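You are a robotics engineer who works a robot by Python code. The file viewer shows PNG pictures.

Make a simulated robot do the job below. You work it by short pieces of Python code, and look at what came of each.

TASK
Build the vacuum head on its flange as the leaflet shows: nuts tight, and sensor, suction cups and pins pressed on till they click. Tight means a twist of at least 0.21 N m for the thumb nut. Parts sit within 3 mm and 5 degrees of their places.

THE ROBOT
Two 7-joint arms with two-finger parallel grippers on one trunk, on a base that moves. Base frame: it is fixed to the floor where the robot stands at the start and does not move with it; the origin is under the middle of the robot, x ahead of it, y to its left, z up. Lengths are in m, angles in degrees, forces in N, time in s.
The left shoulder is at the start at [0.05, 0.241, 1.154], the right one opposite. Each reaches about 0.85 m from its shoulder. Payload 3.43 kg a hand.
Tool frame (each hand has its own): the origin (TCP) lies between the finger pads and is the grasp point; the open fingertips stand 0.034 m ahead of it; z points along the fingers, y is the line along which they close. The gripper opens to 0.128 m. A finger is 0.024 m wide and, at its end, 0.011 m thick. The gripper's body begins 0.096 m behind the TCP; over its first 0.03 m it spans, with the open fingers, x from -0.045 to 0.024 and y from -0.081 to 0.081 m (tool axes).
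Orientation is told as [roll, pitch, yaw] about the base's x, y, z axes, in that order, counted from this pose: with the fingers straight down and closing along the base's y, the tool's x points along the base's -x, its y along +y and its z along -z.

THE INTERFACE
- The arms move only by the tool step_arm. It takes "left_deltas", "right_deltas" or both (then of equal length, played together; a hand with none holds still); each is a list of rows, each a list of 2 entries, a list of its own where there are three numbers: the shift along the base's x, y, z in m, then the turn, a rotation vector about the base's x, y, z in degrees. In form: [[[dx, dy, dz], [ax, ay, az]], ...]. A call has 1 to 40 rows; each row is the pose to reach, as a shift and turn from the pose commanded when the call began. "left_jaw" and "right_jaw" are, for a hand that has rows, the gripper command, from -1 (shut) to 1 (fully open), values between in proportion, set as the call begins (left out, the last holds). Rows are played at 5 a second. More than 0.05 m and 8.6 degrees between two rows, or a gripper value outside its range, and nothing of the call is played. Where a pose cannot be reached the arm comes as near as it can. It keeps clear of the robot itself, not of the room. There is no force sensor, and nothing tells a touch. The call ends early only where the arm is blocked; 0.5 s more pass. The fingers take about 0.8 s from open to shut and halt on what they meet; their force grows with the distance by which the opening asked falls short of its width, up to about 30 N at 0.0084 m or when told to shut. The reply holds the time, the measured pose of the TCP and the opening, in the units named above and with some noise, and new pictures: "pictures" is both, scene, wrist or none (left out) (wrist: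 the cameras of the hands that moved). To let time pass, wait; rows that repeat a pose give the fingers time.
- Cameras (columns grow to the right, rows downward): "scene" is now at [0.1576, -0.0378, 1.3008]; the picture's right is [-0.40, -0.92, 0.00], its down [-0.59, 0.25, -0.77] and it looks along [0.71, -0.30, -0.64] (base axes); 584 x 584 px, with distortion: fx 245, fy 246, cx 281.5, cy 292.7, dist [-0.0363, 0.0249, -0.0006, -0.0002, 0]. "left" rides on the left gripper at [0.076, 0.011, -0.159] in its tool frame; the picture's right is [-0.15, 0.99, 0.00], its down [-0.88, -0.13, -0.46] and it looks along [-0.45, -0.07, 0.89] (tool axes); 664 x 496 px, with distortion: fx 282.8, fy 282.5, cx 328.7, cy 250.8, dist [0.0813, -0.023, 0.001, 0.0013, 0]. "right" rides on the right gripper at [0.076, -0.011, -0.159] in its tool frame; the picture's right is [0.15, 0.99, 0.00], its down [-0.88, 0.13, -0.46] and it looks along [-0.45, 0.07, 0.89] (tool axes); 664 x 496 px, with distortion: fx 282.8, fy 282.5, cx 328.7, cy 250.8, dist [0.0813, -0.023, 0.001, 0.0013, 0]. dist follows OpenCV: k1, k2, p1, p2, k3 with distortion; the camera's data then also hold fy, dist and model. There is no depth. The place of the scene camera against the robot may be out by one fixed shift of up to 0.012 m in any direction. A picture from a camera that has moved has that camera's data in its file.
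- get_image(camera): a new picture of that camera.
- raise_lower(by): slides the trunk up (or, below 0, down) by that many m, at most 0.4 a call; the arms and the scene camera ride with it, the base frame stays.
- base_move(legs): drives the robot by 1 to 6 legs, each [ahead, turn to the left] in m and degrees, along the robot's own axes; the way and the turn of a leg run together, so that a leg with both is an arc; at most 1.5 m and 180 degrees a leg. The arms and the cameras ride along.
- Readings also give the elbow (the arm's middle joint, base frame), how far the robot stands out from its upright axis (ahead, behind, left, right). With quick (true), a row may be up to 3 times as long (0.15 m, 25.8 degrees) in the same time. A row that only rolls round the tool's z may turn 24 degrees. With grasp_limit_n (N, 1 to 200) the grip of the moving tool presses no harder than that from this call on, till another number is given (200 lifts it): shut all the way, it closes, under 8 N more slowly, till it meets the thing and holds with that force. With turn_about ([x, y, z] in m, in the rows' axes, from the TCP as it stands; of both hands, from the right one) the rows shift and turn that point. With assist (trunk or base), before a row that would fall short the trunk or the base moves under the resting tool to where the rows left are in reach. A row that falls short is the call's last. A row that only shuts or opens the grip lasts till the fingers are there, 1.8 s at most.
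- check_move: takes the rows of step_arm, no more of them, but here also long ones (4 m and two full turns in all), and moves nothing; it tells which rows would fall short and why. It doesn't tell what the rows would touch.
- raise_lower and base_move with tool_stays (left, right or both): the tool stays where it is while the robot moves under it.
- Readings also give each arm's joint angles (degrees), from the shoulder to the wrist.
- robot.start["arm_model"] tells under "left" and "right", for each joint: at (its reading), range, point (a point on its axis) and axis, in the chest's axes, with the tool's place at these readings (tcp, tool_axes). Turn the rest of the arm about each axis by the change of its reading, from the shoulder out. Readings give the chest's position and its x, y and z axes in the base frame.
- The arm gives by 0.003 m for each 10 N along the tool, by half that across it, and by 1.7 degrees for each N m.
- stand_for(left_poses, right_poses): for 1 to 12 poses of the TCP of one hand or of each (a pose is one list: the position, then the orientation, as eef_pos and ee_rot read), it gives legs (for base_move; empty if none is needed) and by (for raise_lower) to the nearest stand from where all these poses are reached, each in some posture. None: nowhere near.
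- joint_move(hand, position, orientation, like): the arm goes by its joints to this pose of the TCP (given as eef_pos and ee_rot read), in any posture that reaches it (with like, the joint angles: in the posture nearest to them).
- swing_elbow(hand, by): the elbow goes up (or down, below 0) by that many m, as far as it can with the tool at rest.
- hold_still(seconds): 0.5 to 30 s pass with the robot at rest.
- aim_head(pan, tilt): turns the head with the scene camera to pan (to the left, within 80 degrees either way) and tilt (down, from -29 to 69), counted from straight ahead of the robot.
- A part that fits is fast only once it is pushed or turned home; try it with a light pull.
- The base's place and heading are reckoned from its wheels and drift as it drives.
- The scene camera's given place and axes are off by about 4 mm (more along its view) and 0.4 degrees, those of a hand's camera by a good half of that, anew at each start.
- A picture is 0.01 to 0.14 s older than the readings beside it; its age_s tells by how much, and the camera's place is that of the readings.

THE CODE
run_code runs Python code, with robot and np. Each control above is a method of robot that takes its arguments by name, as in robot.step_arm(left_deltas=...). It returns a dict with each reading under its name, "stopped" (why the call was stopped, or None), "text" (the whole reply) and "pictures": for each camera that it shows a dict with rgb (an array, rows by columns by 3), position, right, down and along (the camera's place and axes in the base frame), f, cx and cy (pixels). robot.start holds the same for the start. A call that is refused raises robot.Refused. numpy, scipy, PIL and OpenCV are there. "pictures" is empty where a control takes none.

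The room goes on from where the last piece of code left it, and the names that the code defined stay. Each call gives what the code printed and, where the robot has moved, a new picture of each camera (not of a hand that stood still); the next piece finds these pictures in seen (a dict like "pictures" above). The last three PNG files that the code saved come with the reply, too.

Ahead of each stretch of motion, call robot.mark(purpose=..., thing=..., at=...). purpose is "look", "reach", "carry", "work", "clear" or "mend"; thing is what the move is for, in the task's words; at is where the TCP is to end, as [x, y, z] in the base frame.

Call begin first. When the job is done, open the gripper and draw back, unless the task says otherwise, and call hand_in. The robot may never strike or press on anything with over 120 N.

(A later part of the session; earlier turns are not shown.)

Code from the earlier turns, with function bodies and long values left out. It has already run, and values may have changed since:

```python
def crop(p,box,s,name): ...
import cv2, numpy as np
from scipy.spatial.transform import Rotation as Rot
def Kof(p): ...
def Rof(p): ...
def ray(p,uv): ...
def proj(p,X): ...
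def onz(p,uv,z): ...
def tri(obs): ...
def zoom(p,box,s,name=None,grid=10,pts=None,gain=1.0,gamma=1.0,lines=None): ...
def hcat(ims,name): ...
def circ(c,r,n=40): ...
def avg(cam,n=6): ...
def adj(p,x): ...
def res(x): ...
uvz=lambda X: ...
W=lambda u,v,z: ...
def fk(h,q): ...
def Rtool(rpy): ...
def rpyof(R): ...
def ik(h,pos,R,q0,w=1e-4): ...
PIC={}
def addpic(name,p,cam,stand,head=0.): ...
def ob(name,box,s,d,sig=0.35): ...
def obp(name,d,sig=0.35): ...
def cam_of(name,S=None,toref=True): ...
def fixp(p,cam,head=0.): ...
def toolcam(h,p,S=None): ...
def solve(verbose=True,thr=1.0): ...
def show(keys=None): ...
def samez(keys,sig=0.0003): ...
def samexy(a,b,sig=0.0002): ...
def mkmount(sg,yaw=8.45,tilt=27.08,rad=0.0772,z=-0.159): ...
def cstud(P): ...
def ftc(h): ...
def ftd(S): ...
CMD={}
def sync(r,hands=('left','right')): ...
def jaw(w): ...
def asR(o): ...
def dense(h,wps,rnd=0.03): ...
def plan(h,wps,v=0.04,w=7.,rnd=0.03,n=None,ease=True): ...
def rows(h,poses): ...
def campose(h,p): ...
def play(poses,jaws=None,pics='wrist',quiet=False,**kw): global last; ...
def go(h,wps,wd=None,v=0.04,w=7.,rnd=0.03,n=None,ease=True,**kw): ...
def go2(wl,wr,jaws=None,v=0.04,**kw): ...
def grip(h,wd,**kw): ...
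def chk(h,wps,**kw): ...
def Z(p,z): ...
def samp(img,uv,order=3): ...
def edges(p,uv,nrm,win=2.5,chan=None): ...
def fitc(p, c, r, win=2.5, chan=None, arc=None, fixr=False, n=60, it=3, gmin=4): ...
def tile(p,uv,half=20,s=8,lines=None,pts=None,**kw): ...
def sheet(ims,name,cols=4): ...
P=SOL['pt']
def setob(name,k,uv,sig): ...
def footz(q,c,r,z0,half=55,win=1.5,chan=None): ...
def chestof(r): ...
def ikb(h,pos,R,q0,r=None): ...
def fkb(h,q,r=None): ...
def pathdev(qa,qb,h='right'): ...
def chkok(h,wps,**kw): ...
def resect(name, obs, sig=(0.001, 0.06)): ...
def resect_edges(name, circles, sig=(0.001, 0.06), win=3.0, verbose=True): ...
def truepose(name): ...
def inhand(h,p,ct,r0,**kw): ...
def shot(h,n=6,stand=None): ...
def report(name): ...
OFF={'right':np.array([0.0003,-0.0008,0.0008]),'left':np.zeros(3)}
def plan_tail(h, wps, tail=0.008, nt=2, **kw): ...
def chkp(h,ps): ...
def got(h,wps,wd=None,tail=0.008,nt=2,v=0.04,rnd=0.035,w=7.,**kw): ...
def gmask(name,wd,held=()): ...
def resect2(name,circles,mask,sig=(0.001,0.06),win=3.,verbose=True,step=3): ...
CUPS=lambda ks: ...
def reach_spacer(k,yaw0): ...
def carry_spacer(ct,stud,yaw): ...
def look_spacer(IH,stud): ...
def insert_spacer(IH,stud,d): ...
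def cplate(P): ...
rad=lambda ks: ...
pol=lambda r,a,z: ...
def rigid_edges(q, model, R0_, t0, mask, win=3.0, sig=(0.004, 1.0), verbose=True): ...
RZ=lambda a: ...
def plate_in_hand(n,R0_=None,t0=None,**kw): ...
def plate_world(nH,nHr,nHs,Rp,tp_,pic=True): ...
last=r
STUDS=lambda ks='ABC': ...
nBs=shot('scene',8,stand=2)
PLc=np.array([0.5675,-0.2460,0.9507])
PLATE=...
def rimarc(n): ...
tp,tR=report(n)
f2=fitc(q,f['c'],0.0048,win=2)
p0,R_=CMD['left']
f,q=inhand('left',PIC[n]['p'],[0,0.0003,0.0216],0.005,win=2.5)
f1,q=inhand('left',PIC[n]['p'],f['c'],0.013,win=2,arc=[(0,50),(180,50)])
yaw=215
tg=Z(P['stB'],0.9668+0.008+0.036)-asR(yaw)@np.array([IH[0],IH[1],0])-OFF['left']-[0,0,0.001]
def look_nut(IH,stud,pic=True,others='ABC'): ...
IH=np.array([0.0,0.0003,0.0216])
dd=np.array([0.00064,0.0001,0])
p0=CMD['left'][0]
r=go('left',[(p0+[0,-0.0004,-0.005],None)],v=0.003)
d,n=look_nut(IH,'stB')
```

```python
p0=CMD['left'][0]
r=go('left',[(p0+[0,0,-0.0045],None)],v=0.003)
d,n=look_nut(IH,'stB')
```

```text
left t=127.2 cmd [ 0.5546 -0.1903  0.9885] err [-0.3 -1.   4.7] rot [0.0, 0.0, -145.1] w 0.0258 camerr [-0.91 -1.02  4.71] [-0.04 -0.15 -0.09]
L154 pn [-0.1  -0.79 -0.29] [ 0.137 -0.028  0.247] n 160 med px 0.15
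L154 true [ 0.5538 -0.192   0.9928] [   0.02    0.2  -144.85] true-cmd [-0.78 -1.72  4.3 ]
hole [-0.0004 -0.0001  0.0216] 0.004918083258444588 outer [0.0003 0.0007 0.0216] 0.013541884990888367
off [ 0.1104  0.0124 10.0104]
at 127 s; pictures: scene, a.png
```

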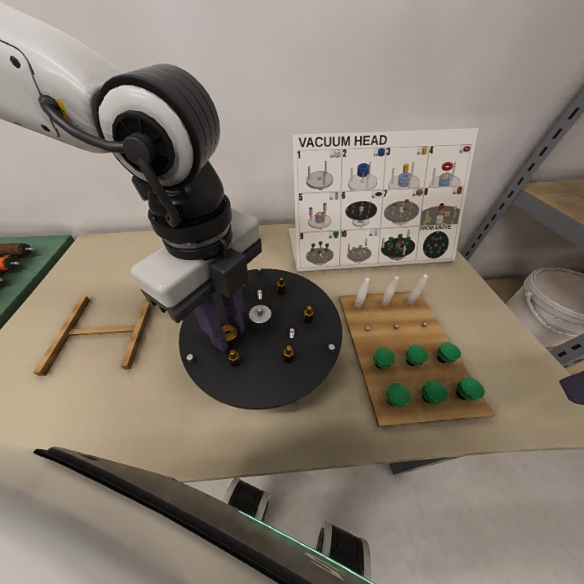

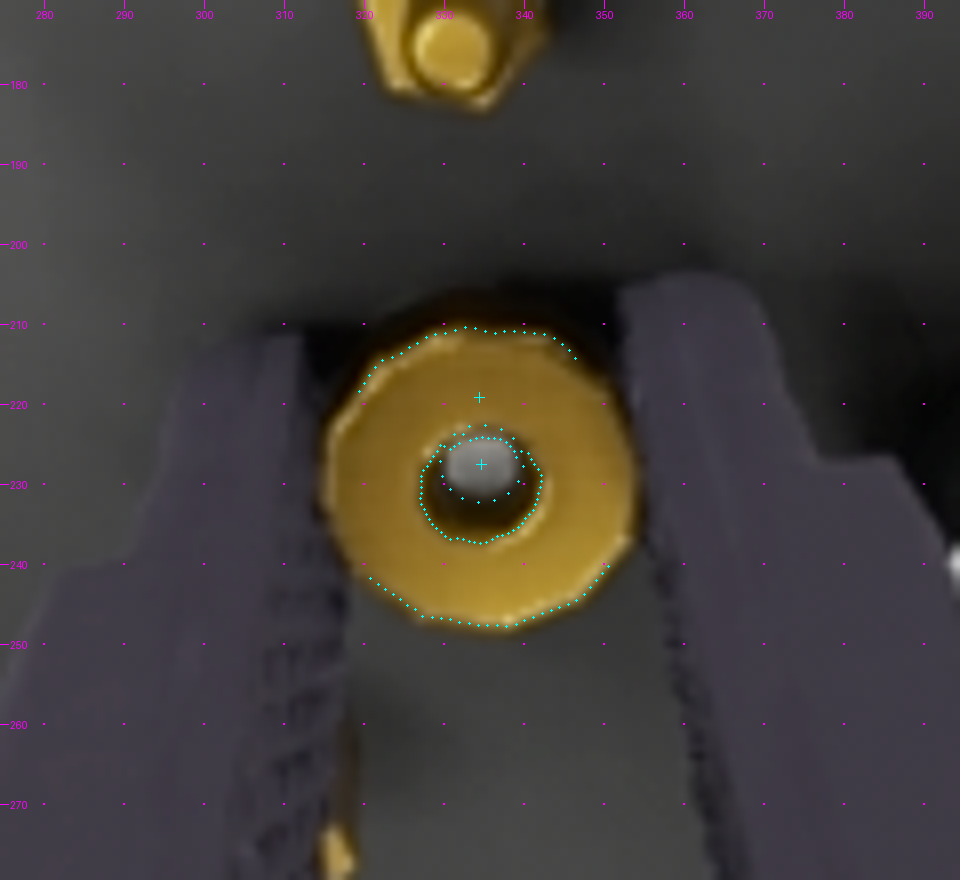

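```python
def roll(h,ang,step=20.,dz=0.,**kw):
    p0,R_=CMD[h]; N=int(np.ceil(abs(ang)/step)); ps=[]
    if dz: p0=p0+[0,0,dz]; ps.append((p0,R_))
    ps+=[(p0,RZ(ang*(i+1)/N)@R_) for i in range(N)]
    return play({h:ps},**kw)
robot.mark(purpose='work',thing='thumb nut',at=list(Z(CMD['left'][0],0.987)))
r=roll('left',-180,dz=0.0012); print(r['left_joint angles'])
d,n=look_nut(IH,'stB')
```

```text
left t=129.7 cmd [ 0.5546 -0.1903  0.9897] err [ 0.1 -0.2  2.1] rot [0.1, 0.1, 35.0] w 0.0258 camerr [ 1.22 -1.88  3.27] [-0.    0.08  0.02]
[117.5, 50.5, -103.1, 132.8, -71.3, 84.6, -25.2]
L155 pn [-0.03  0.02 -0.45] [-0.078  0.226  0.175] n 185 med px 0.17
L155 true [ 0.5551 -0.1922  0.9923] [ 0.11  0.29 35.19] true-cmd [ 0.47 -1.88  2.51]
hole [0.0001 0.0003 0.0216] 0.004949233757513444 outer [-0.      0.0002  0.0216] 0.013676761112018036
off [-0.4945 -0.2077 10.5941]
at 130 s; pictures: scene, left, a.png
```

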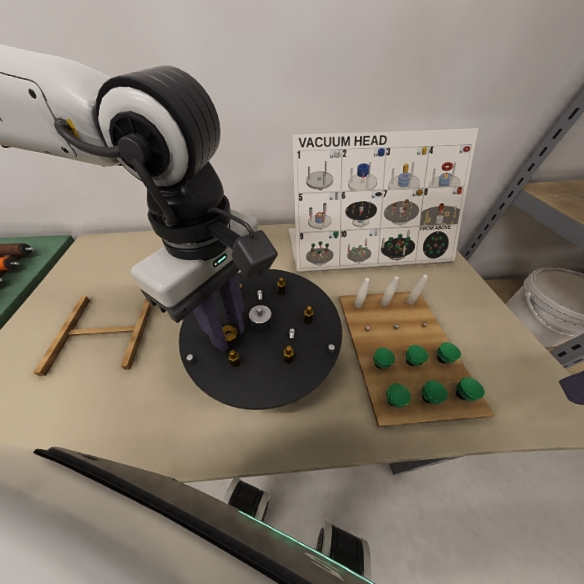

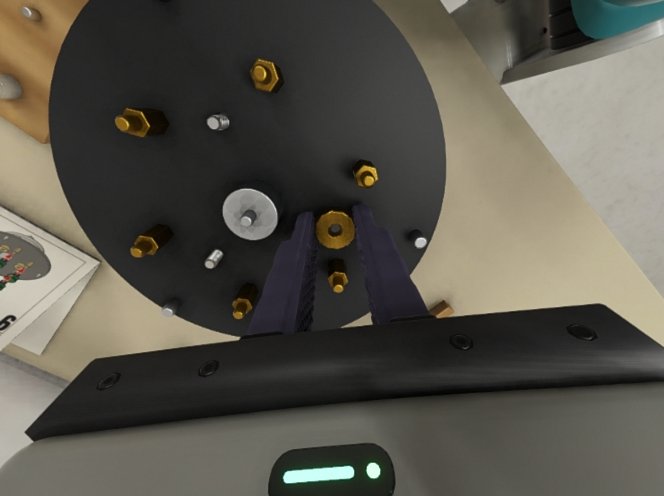

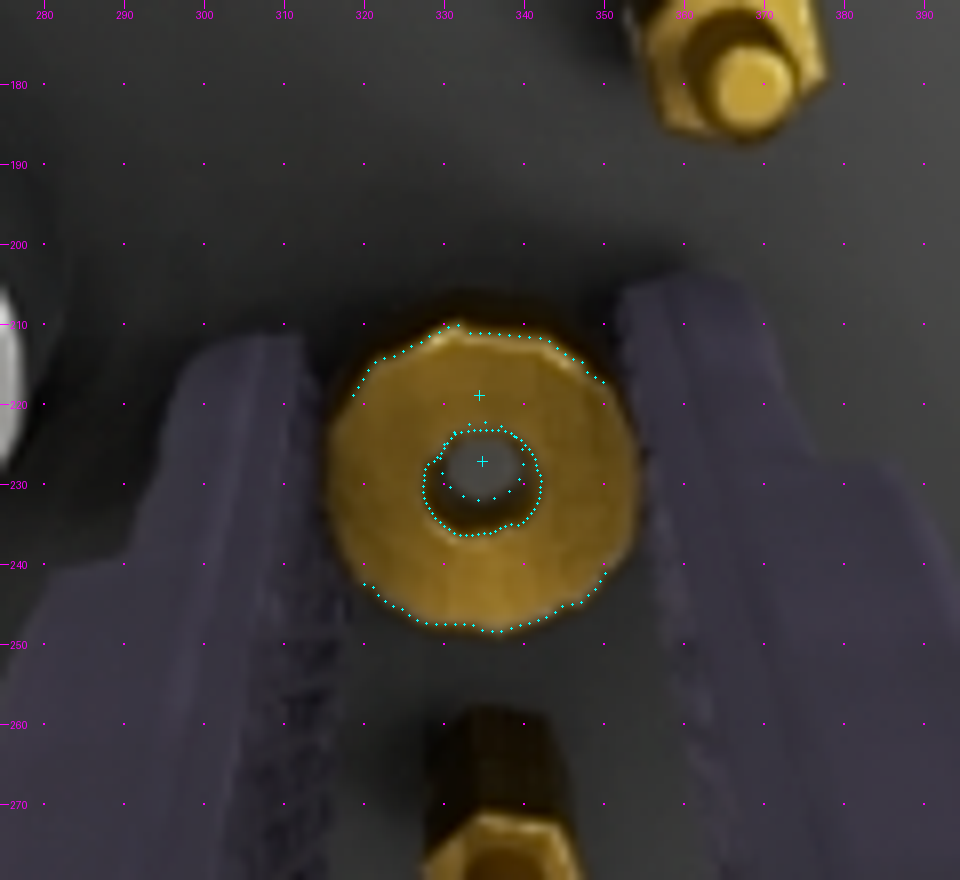

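```python
def q7(): return last['left_joint angles'][6]
def nut_state(stud,others='ABC',wd=0.028,pic=False):
    n=shot('left',6); resect2(n,PLATE+STUDS([k for k in others if k!=stud[-1]]),gmask(n,wd,[([0,0,0.02],0.015,0.036)]),sig=(0.002,0.15),verbose=False)
    tp,tR=truepose(n); c=CMD['left']; lag=np.degrees(Rot.from_matrix(tR@c[1].T).as_rotvec())
    print(n,'true',tp,'true-cmd',((tp-c[0])*1e3).round(2),'lag',lag.round(2),'axis off',((P[stud]-tp-tR@[0,0.0003,0.028])[:2]*1e3).round(2),'q7',q7(),'w',last['left_gripper_width'])
    if pic: q=cam_of(n); tile(q,(335,228),45,8,name='a.png',pts=proj(q,[P[stud]]),gamma=.7)
    return n,tp
r=roll('left',-135,step=23,quiet=True); TURN=315; nut_state('stB')
r=grip('left',0.0318,quiet=True); n,tp=nut_state('stB',wd=0.032,pic=True)
```

```text
L156 true [ 0.5539 -0.1925  0.9918] true-cmd [-0.7  -2.22  2.05] lag [ 0.35 -0.08  0.57] axis off [-0.02  0.2 ] q7 -157.9 w 0.0258
L157 true [ 0.5546 -0.1925  0.9898] true-cmd [ 0.   -2.18  0.03] lag [ 0.34 -0.02  0.11] axis off [-0.69  0.18] q7 -158.4 w 0.0318
at 132 s; pictures: scene, left, a.png
```

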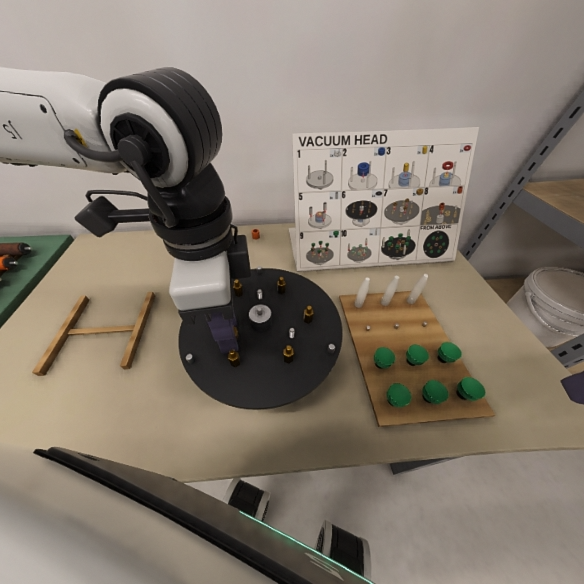

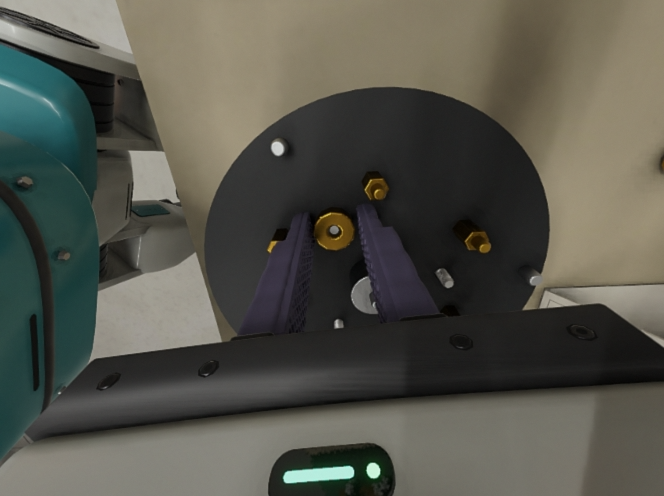

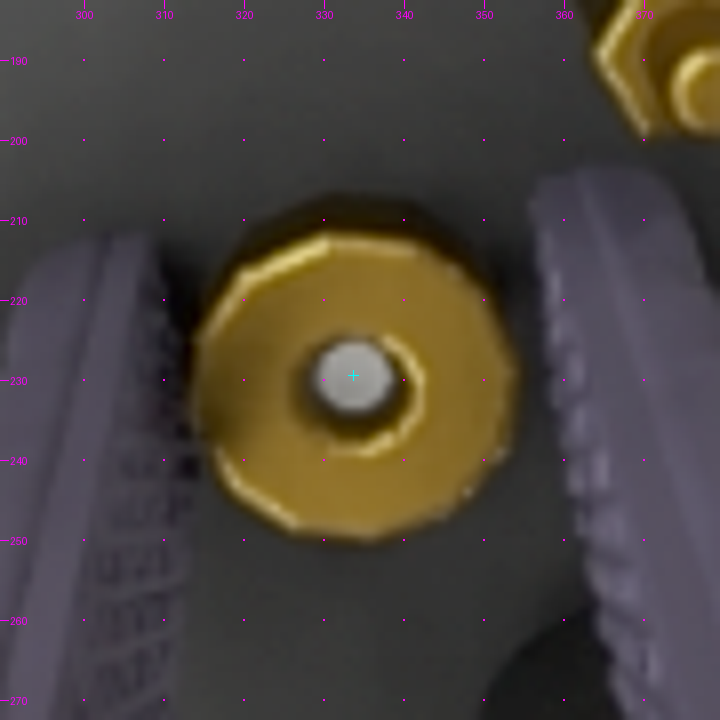

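```python
p0,R_=CMD['left']; CMD_prev=p0.copy()
ps=[(p0+[-0.0005,0.0002,0],R_)]+[(p0+[-0.0005,0.0002,0],RZ(320*(i+1)/14)@R_) for i in range(14)]
r=play({'left':ps},quiet=True); n,tp=nut_state('stB',wd=0.032,pic=True)
r=grip('left',0.0,quiet=True); nut_state('stB')
r=roll('left',-92,step=23,quiet=True); TURN+=92; n,tp=nut_state('stB'); q=cam_of(n); tile(q,(335,228),45,8,name='b.png',pts=proj(q,[P['stB']]),gamma=.7)
```

```text
L158 true [ 0.5546 -0.1919  0.9891] true-cmd [ 0.46 -1.85 -0.68] lag [-0.06 -0.35  0.44] axis off [-0.72  0.01] q7 155.9 w 0.0318
L159 true [ 0.5544 -0.1915  0.9894] true-cmd [ 0.29 -1.4  -0.38] lag [-0.   -0.35  0.4 ] axis off [-0.55 -0.46] q7 155.7 w 0.026
L160 true [ 0.5548 -0.1923  0.9892] true-cmd [ 0.67 -2.18 -0.54] lag [-0.45 -0.1   0.03] axis off [-0.37  0.49] q7 66.2 w 0.026
at 137 s; pictures: scene, left, a.png, b.png
```

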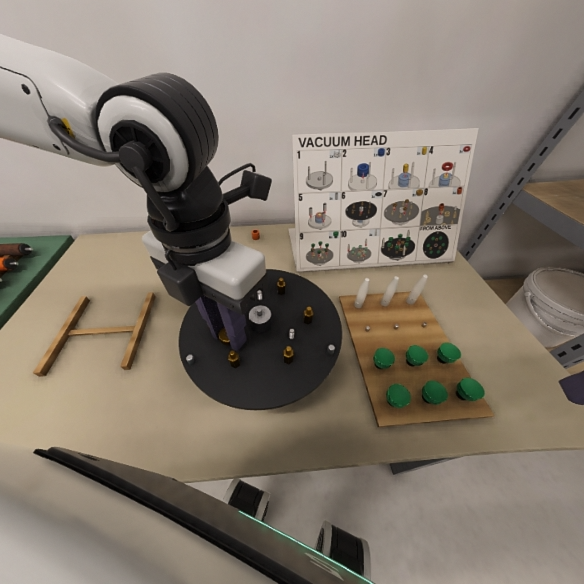

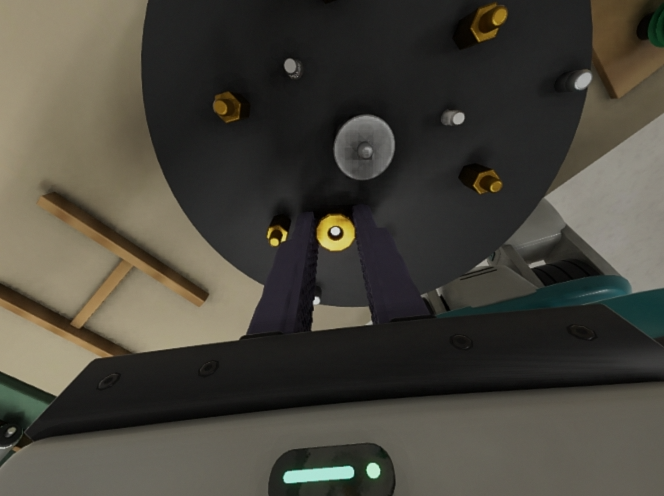

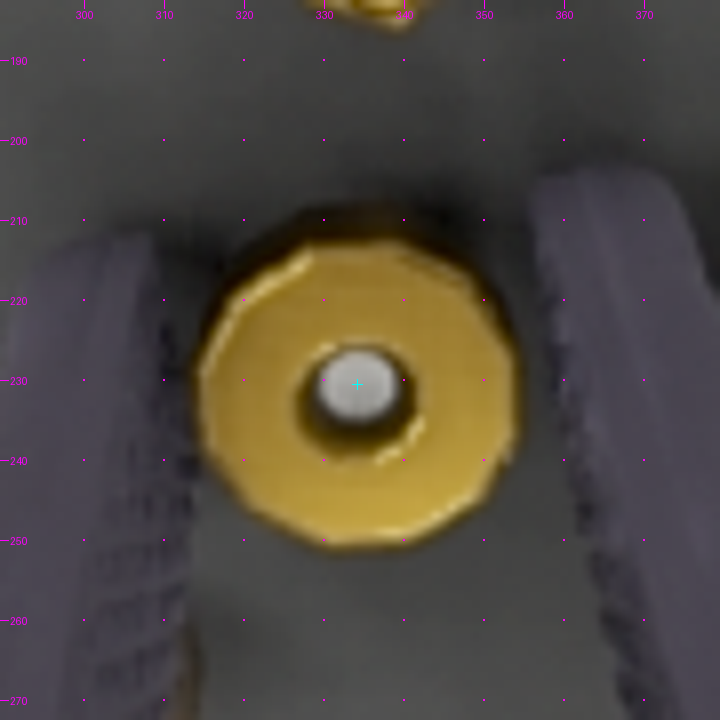

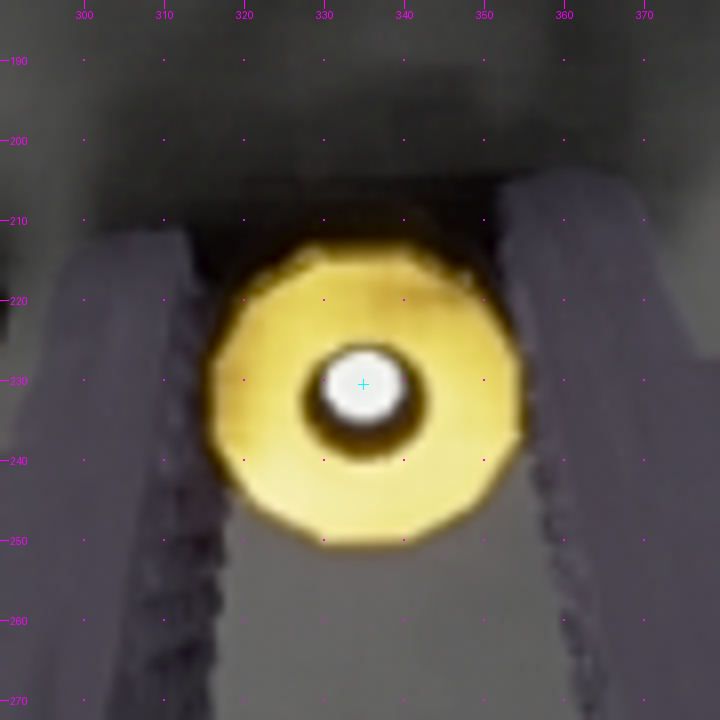

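```python
def nut_geom(n,stud):
    # nut top height from the offset between stud tip and nut outline; facet phase in the world
    q=cam_of(n); ft=fitc(q,P[stud],0.0032,win=1.5); c=ft['c']
    best=[]
    z=0.970
    for it in range(3):
        f=fitc(q,Z(c,z),0.0137,win=2,arc=[(0,75),(180,60)],n=96)
        v=(c-q['position']); k=np.linalg.norm(v[:2])/-v[2]; u=v[:2]/np.linalg.norm(v[:2])
        z=z+((f['c']-c)[:2]@u)/k
    f=fitc(q,Z(c,z),0.0137,win=2,arc=(0,80),n=96); X=onz(q,f['E'],z)-Z(c,z); a=np.arctan2(X[:,1],X[:,0]); rr=np.hypot(X[:,0],X[:,1])
    A=np.c_[np.ones(len(a)),np.cos(a),np.sin(a),np.cos(2*a),np.sin(2*a),np.cos(12*a),np.sin(12*a)]; co=np.linalg.lstsq(A,rr,rcond=None)[0]
    ph=np.degrees(np.arctan2(co[6],co[5]))/12%30
    print('   nut top above tip %.2f mm  r %.2f  corner phase %.1f (amp %.2f)'%((z-c[2])*1e3,f['r']*1e3,ph,np.hypot(co[5],co[6])*1e3)); return z,ph
for n_ in ('L154','L155','L156','L157','L158','L159','L160'): nut_geom(n_,'stB')
r=roll('left',-225,step=23,quiet=True); TURN+=225; n,tp=nut_state('stB',pic=True); nut_geom(n,'stB')
```

```text
nut top above tip 3.61 mm  r 13.31  corner phase 3.2 (amp 0.18)
   nut top above tip 5.20 mm  r 13.17  corner phase 4.2 (amp 0.16)
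   nut top above tip 3.52 mm  r 13.88  corner phase 22.0 (amp 0.05)
   nut top above tip 3.28 mm  r 13.37  corner phase 19.4 (amp 0.19)
   nut top above tip 2.81 mm  r 13.06  corner phase 20.0 (amp 0.18)
   nut top above tip 2.90 mm  r 13.15  corner phase 18.4 (amp 0.19)
   nut top above tip 4.00 mm  r 12.74  corner phase 16.2 (amp 0.17)
L161 true [ 0.554  -0.1917  0.9882] true-cmd [-0.08 -1.58 -1.56] lag [ 0.33 -0.1  -0.04] axis off [-0.15 -0.64] q7 -155.3 w 0.026
   nut top above tip 2.36 mm  r 14.06  corner phase 0.9 (amp 0.19)
at 140 s; pictures: scene, left, a.png
```

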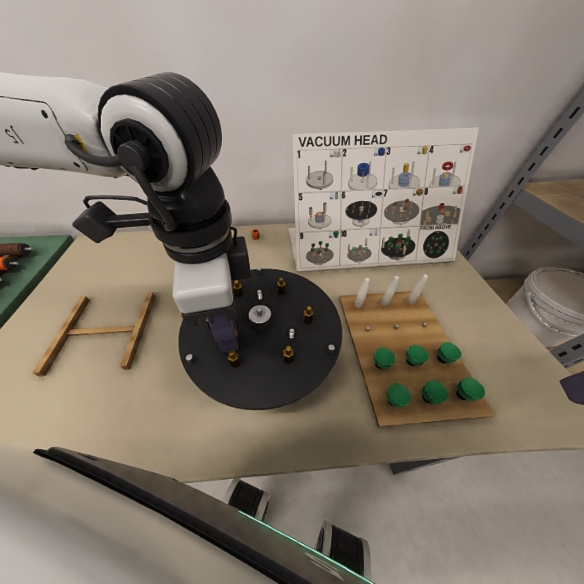

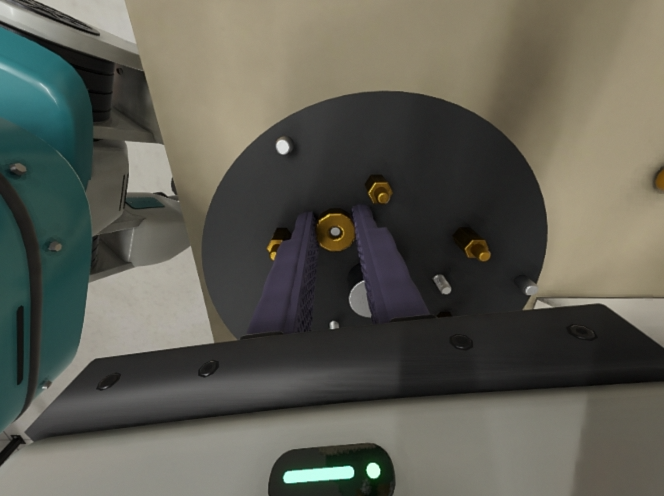

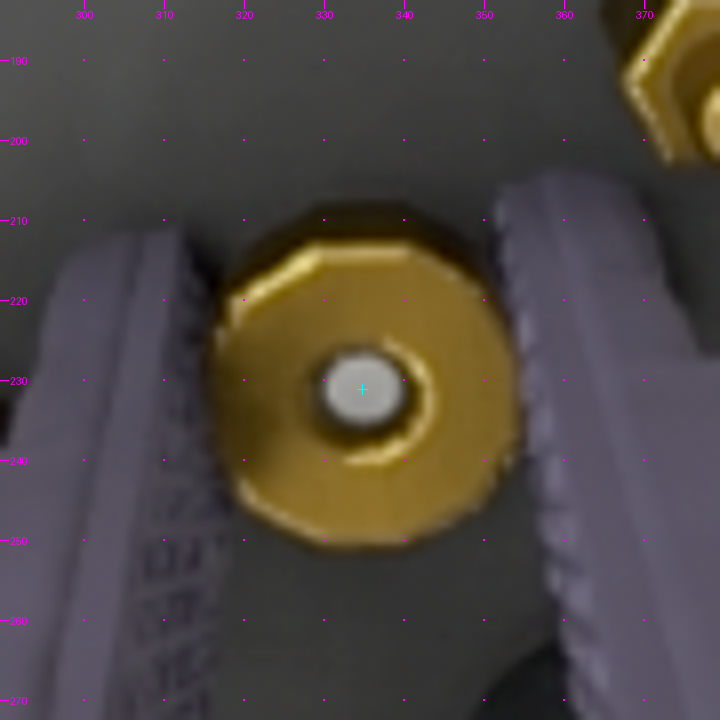

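```python
def rewind(stud,zt=None,others='ABC',ang=None):
    r=grip('left',0.0318,quiet=True); n,tp=nut_state(stud,others,wd=0.032); _,ph=nut_geom(n,stud)
    p0,R_=CMD['left']; d=P[stud]-tp; d[2]=0 if zt is None else zt-tp[2]; d[:2]*=0.6
    ang=ang or 158-q7(); N=int(np.ceil(ang/23.5))
    ps=([(p0+d,R_)] if np.linalg.norm(d)>0.0005 else []); p1=ps[0][0] if ps else p0
    r=play({'left':ps+[(p1,RZ(ang*(i+1)/N)@R_) for i in range(N)]},quiet=True,pics='none')
    r=grip('left',0.0,quiet=True); n,tp=nut_state(stud,others); return nut_geom(n,stud)[1],tp
def stroke(stud,parts,ph,others='ABC'):
    global TURN
    for a in parts:
        r=roll('left',-a,step=23.5,quiet=True); n,tp=nut_state(stud,others,pic=True); _,p2=nut_geom(n,stud)
        slip=(p2-(ph-a)+15)%30-15; TURN+=a; print('   turned',TURN,'phase slip %.1f'%slip); ph=p2
        if abs(slip)>5 or r['stopped']: return False
    return True
ph,tp=rewind('stB',0.9885)
ok=stroke('stB',[105,105,105],ph); print(ok)
```

```text
L162 true [ 0.5547 -0.191   0.9907] true-cmd [ 0.55 -0.9   0.92] lag [ 0.42 -0.16  0.35] axis off [-0.81 -1.36] q7 -155.0 w 0.032
   nut top above tip 2.21 mm  r 13.83  corner phase 28.4 (amp 0.15)
L163 true [ 0.5541 -0.1919  0.9879] true-cmd [ 0.22 -1.05  0.31] lag [-0.11 -0.13  0.28] axis off [-0.09 -0.03] q7 152.1 w 0.027
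   nut top above tip 1.75 mm  r 13.13  corner phase 0.2 (amp 0.22)
L164 true [ 0.5547 -0.1919  0.9876] true-cmd [ 0.87 -1.13  0.04] lag [-0.    0.06 -0.07] axis off [-0.18 -0.14] q7 49.5 w 0.027
   nut top above tip 2.71 mm  r 12.80  corner phase 16.2 (amp 0.21)
   turned 737 phase slip 1.0
L165 true [ 0.5545 -0.1926  0.9871] true-cmd [ 0.61 -1.75 -0.45] lag [0.21 0.06 0.03] axis off [-0.17 -0.03] q7 -53.6 w 0.027
   nut top above tip 1.90 mm  r 13.32  corner phase 0.7 (amp 0.19)
   turned 842 phase slip -0.5
L166 true [ 0.5539 -0.1922  0.9867] true-cmd [ 0.01 -1.37 -0.88] lag [ 0.18 -0.18  0.17] axis off [-0.02 -0.05] q7 -157.0 w 0.027
   nut top above tip 1.12 mm  r 13.16  corner phase 14.7 (amp 0.10)
   turned 947 phase slip -1.0
True
at 149 s; pictures: scene, a.png
```

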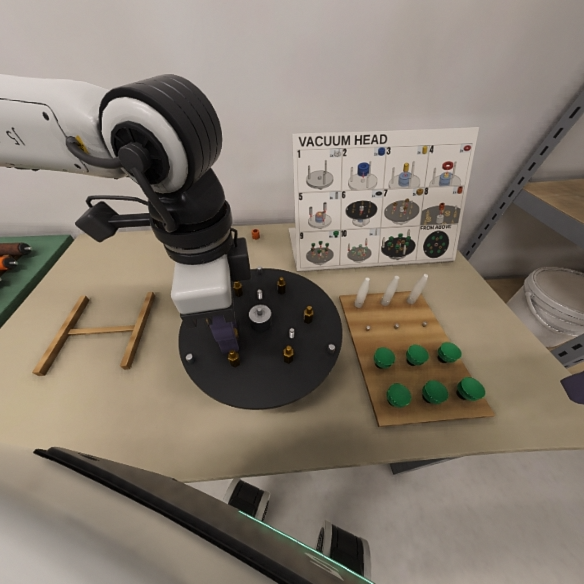

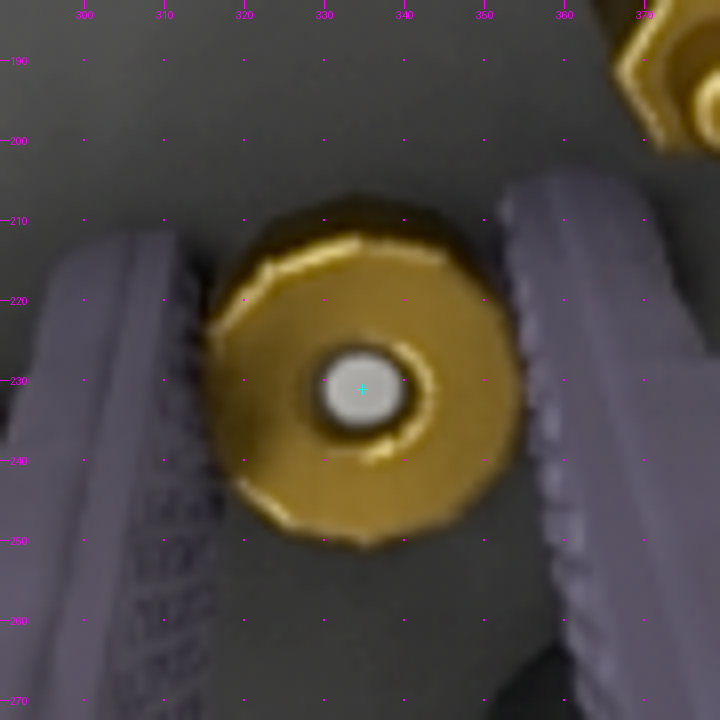

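```python
ph,tp=rewind('stB',0.9892)
ok=stroke('stB',[105,105,105],ph); print(ok)
```

```text
L167 true [ 0.554  -0.1922  0.9879] true-cmd [ 0.15 -1.42  0.35] lag [ 0.2  -0.15  0.12] axis off [-0.15 -0.01] q7 -157.1 w 0.0318
   nut top above tip 1.14 mm  r 12.93  corner phase 7.7 (amp 0.02)
L168 true [ 0.5538 -0.1921  0.9889] true-cmd [-0.18 -1.3   0.02] lag [ 0.03 -0.04  0.45] axis off [0.22 0.12] q7 152.2 w 0.0269
   nut top above tip 0.66 mm  r 13.25  corner phase 15.3 (amp 0.16)
L169 true [ 0.5547 -0.1915  0.9885] true-cmd [ 0.69 -0.76 -0.3 ] lag [0.04 0.11 0.09] axis off [-0.11 -0.56] q7 49.4 w 0.0269
   nut top above tip 1.77 mm  r 12.92  corner phase 0.9 (amp 0.16)
   turned 1052 phase slip 0.6
L170 true [ 0.5548 -0.1925  0.9881] true-cmd [ 0.81 -1.73 -0.71] lag [0.22 0.01 0.33] axis off [-0.53 -0.08] q7 -53.3 w 0.0269
   nut top above tip 0.72 mm  r 13.35  corner phase 14.9 (amp 0.26)
   turned 1157 phase slip -1.0
L171 true [ 0.5538 -0.1925  0.9877] true-cmd [-0.19 -1.76 -1.14] lag [ 0.2  -0.18  0.62] axis off [0.05 0.29] q7 -156.5 w 0.0269
   nut top above tip 0.03 mm  r 13.88  corner phase 0.1 (amp 0.22)
   turned 1262 phase slip 0.2
True
at 158 s; pictures: scene, a.png
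```

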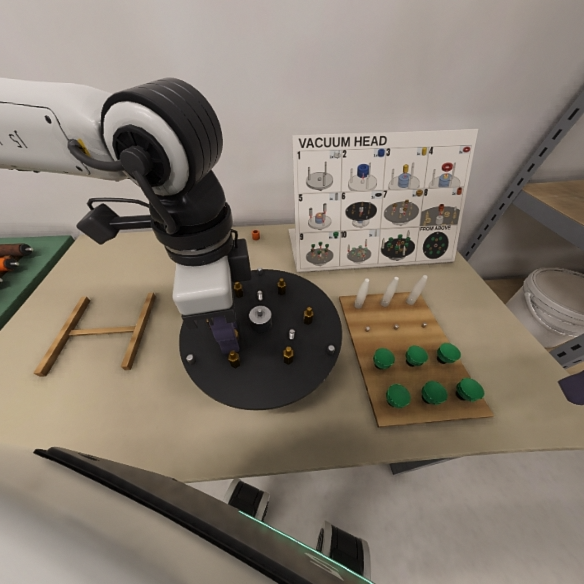

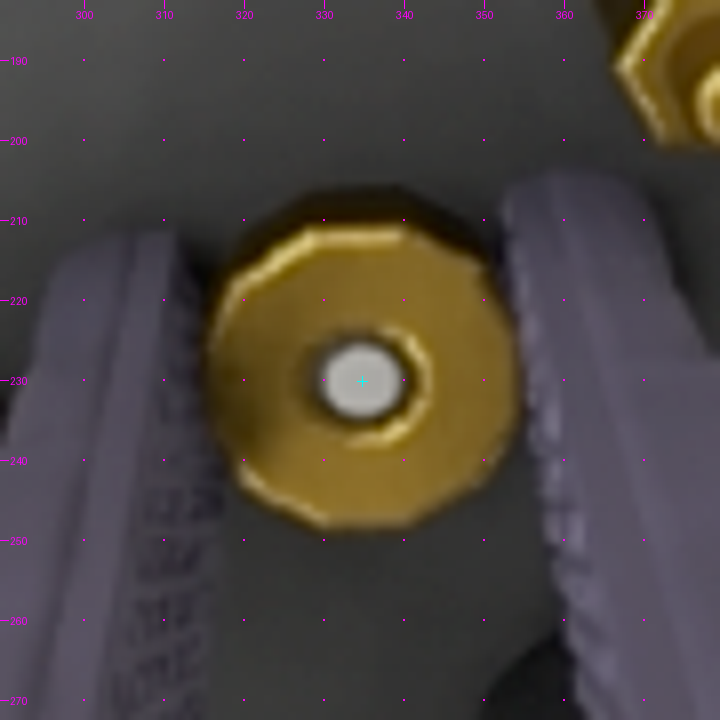

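```python
ph,tp=rewind('stB',0.9889)
ok=stroke('stB',[105,105,105],ph); print(ok)
```

```text
L172 true [ 0.554  -0.1926  0.9888] true-cmd [ 0.02 -1.79 -0.01] lag [ 0.08 -0.13  0.65] axis off [-0.14  0.39] q7 -156.6 w 0.0319
   nut top above tip 0.15 mm  r 13.23  corner phase 1.1 (amp 0.14)
L173 true [ 0.5535 -0.1922  0.9887] true-cmd [-0.48 -1.39 -0.2 ] lag [-0.05 -0.13  0.67] axis off [0.48 0.26] q7 152.0 w 0.0265
   nut top above tip -0.29 mm  r 13.20  corner phase 0.5 (amp 0.21)
L174 true [ 0.5546 -0.1912  0.989 ] true-cmd [ 0.61 -0.47  0.16] lag [-0.01 -0.15  1.  ] axis off [-0.16 -0.82] q7 49.8 w 0.0262
   nut top above tip 0.96 mm  r 13.01  corner phase 6.7 (amp 0.16)
   turned 1367 phase slip -8.8
False
at 165 s; pictures: scene, left, a.png
```

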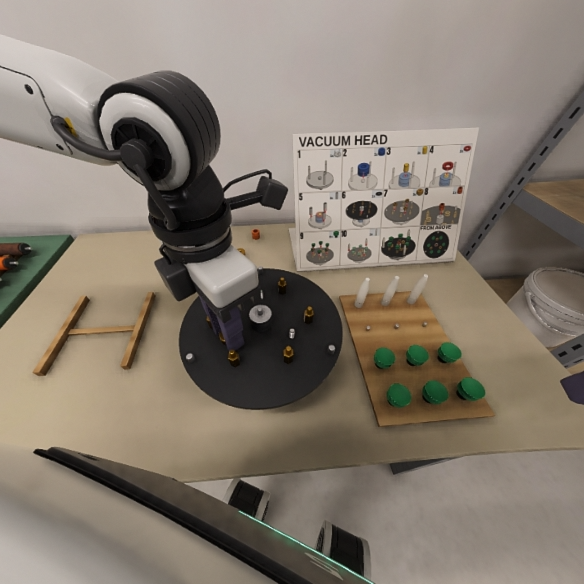

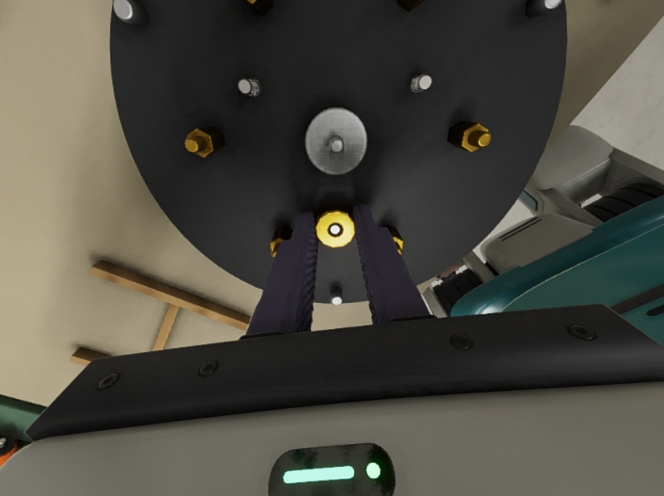

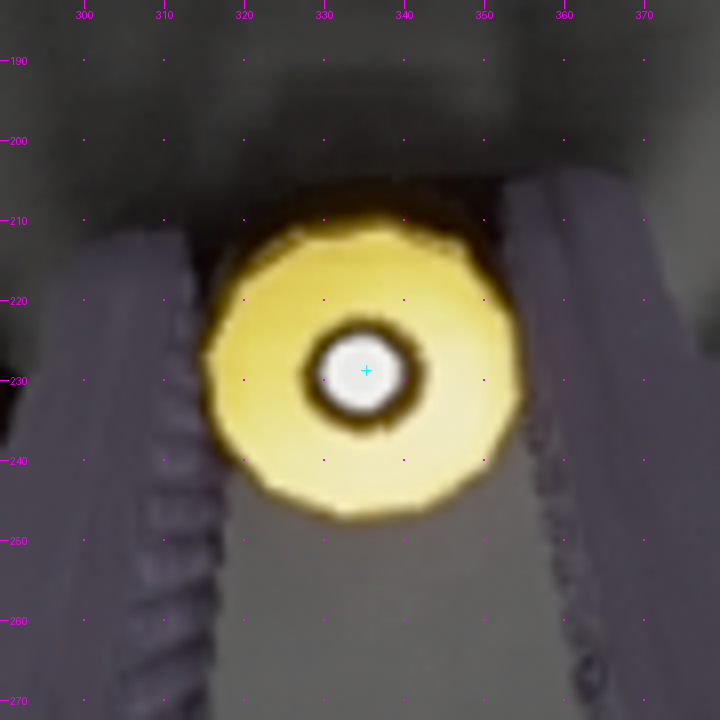

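```python
print(last['left_ee_rot'],rpyof(CMD['left'][1]))
r=roll('left',-45,step=12,quiet=True); n,tp=nut_state('stB',pic=True); nut_geom(n,'stB'); y1=rpyof(truepose(n)[1])[2]; print(last['left_ee_rot'],rpyof(CMD['left'][1]))
robot.mark(purpose='clear',thing='thumb nut',at=list(Z(CMD['left'][0],1.04)))
r=grip('left',0.033,quiet=True); n,tp=nut_state('stB',wd=0.033); nut_geom(n,'stB'); y2=rpyof(truepose(n)[1])[2]; print(last['left_ee_rot'],'spring-back',y1-y2,'Nm',(y1-y2)/1.7)
```

```text
[0.0, 0.0, 110.9] [  0.    0.  110.7]
L175 true [ 0.5548 -0.1925  0.989 ] true-cmd [ 0.8  -1.76  0.17] lag [-0.07  0.27  1.21] axis off [-0.15  0.27] q7 5.8 w 0.0265
   nut top above tip -0.58 mm  r 12.87  corner phase 6.3 (amp 0.21)
[0.2, 0.2, 66.2] [ 0.   0.  65.7]
L176 true [ 0.5539 -0.1924  0.9891] true-cmd [-0.11 -1.57  0.21] lag [-0.07  0.18  0.06] axis off [0.71 0.08] q7 5.3 w 0.0327
   nut top above tip -0.35 mm  r 12.90  corner phase 4.0 (amp 0.21)
[0.1, 0.0, 65.4] spring-back 1.1482981807447175 Nm 0.6754695180851279
at 167 s; pictures: scene, left, a.png
```

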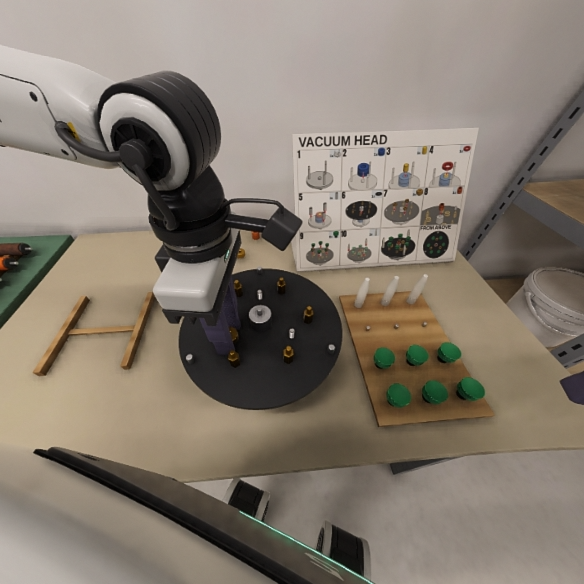

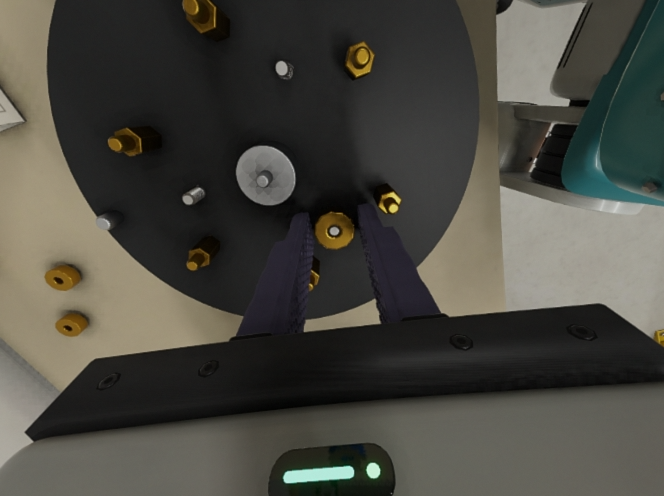

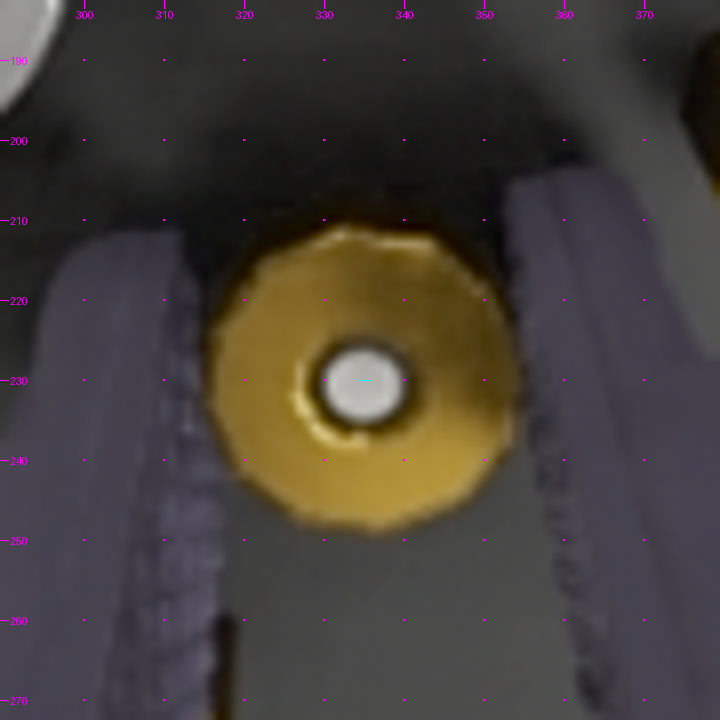

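```python
q=cam_of(n); 
for k,uv in (('nut3',(60,279)),('nut2',(69,326))):
    c=onz(q,uv,0.8684); f=fitc(q,c,0.005,win=3); print(k,f['c'],P[k])
print(uvz(onz(cam_of(nBs),(296,269),0.8524)),uvz(onz(cam_of(nBs),(100,231),0.8524)))
def reach_nut(k,yaw):
    OFF['left']=np.array([0.0005,0.0005,0.0012])
    N=P[k]; tg=Z(N,0.894)-OFF['left']; p0=CMD['left'][0]
    robot.mark(purpose='reach',thing='thumb nut',at=list(Z(tg,0.889)))
    r=got('left',[(Z(p0,1.045),None),(Z(0.35*p0+0.65*tg,1.04),yaw),(Z(tg,0.98),yaw),(tg,yaw)],wd=0.046,rnd=0.04,w=8); print(r['left_joint angles'])
    n=shot('left',8); tp,tR=report(n); q=cam_of(n); f=fitc(q,N,0.0135,win=5,arc=(0,120)); f2=fitc(q,f['c'],0.005,win=2.5); print(f['c'],f['r'],f2['c'],f2['r'],tR.T@(f['c']-tp))
    tile(q,(335,228),45,8,name='a.png',lines=[f['E'],f2['E']])
    return Z(0.5*(f['c']+f2['c']),0.8900)-tp,n
P['nut3'][2]=P['nut2'][2]=0.8684
d,n=reach_nut('nut3',35)
```

```text
nut3 [ 0.8627 -0.2691  0.8684] [ 0.8645 -0.2715  0.8684]
nut2 [ 0.9131 -0.2214  0.8684] [ 0.9158 -0.2232  0.8684]
[ 0.8412 -0.1617  0.8524] [1.0562 0.4207 0.8524]
left t=170.1 cmd [ 0.864  -0.272   0.8928] err [ 0.1  0.2 -0.3] rot [0.3, 0.4, 35.2] w 0.0459 camerr [0.63 0.43 0.81] [-0.05  0.38 -0.01]
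[94.1, 34.6, -104.7, 55.9, -79.8, 81.9, -84.5]
L177 true [ 0.8646 -0.2715  0.8936] [ 0.18  0.34 34.99] true-cmd [0.63 0.43 0.81]
[ 0.8632 -0.2694  0.8684] 0.013549754210804406 [ 0.8632 -0.2695  0.8684] 0.004846374124989062 [-0.0002  0.0024  0.0252]
at 170 s; pictures: scene, left, a.png
```

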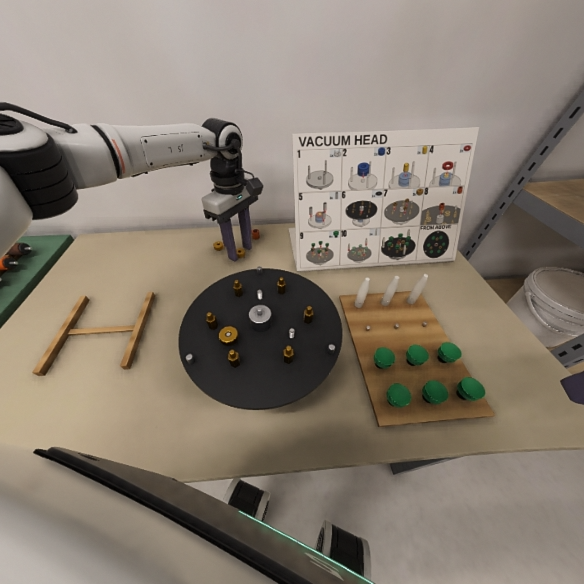

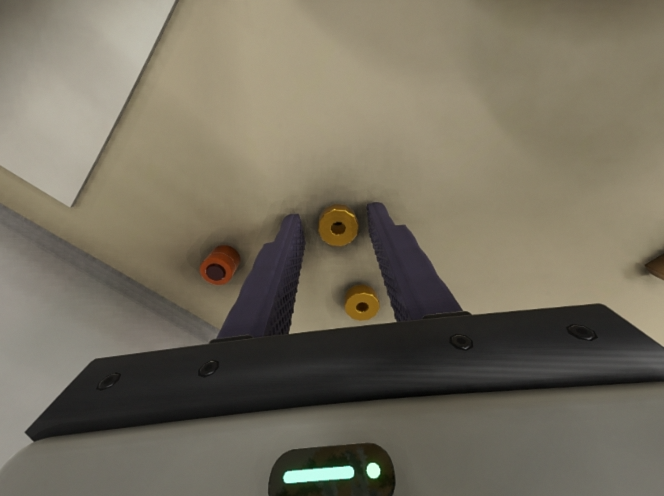

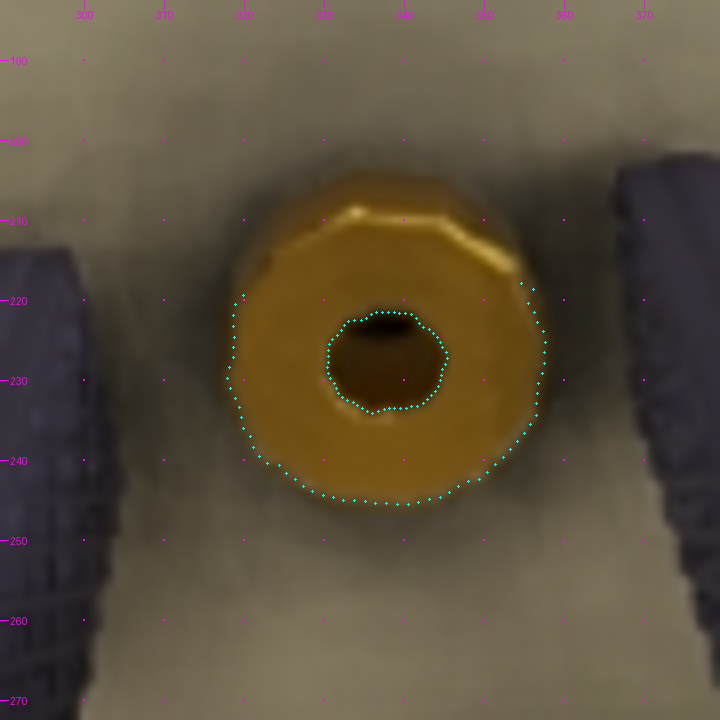

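```python
nN3=n
qB=[136.1,45.8,-119.3,132.0,-62.5,75.5,149.6]
for k in ('stB','stA','stC'): print(k,ikb('left',Z(P[k],1.0),215,qB)[0].round(1))
def carry_nut(d,stud,yaw,others):
    p0,R_=CMD['left']; y0=rpyof(R_)[2]
    r=play({'left':[(p0+d*0.7,R_),(p0+d,R_)]},pics='none',quiet=True)
    r=grip('left',0.0)
    n=shot('left',6); f,q=inhand('left',PIC[n]['p'],[0,0.0003,0.0216],0.005,win=2.5); f1,q=inhand('left',PIC[n]['p'],f['c'],0.0135,win=2,arc=[(0,50),(180,50)]); print(f['c'],f['r'],f1['c'],f1['r'])
    assert 0.024<r['left_gripper_width']<0.031
    IH=np.array([0.5*(f['c'][0]+f1['c'][0]),0.0003,0.0216])
    tg=Z(P[stud],0.9668+0.007+0.0376)-asR(yaw)@np.array([IH[0],IH[1],0])-np.array([0,-0.0017,0.0]); p0=CMD['left'][0]
    robot.mark(purpose='carry',thing='thumb nut',at=list(Z(tg,0.993)))
    r=got('left',[(Z(p0,1.0),y0+5),(Z(0.7*p0+0.3*tg,1.05),y0+30),(Z(0.35*p0+0.65*tg,1.05),y0+0.6*(yaw-y0)),(Z(tg,1.05),yaw-12),(tg,yaw)],rnd=0.04,w=8.2); print(r['left_joint angles'])
    d,n=look_nut(IH,stud,others=others); return IH,d
dq=ikb('left',Z(P['stA'],1.0),215,qB)[0][6]-ikb('left',Z(P['stB'],1.0),215,qB)[0][6]
yaw=float(215+(164-149.6)-dq); print(yaw)
IH,d=carry_nut(d,'stA',yaw,'BC')
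```

```text
stB [ 135.    45.7 -120.2  132.5  -64.2   74.1  150.2]
stA [ 128.4   26.9 -115.   118.   -61.3   70.9  153.9]
stC [ 132.    35.7 -125.8  112.1  -61.1   71.7  136.2]
225.74376615430734
left t=171.9 cmd [ 0.8626 -0.2699  0.8892] err [-0.8  0.2  0. ] rot [0.2, 0.3, 35.0] w 0.027 camerr [ 0.04 -0.44  1.23] [-0.09  0.36  0.09]
[-0.0015  0.0005  0.0216] 0.004865722697412389 [-0.0016  0.      0.0216] 0.013578050120727093
left t=178.2 cmd [ 0.5295 -0.281   1.0114] err [ 0.1 -0.5 -1.9] rot [0.3, 0.1, -134.4] w 0.027 camerr [1.24 0.57 0.54] [-0.3  -0.1  -0.13]
[134.6, 25.8, -119.6, 118.0, -56.3, 68.0, 160.9]
L179 pn [-1.09 -2.06 -0.29] [ 0.145 -0.033  0.288] n 168 med px 0.17
L179 true [ 0.53   -0.2824  1.0115] [   0.21   -0.02 -134.1 ] true-cmd [ 0.48 -1.39  0.09]
hole [-0.0015  0.0001  0.0216] 0.005078228045593426 outer [-0.0013  0.0006  0.0216] 0.01350574093952635
off [-0.5745 -0.2072 -8.6688]
at 178 s; pictures: scene, left, a.png
```

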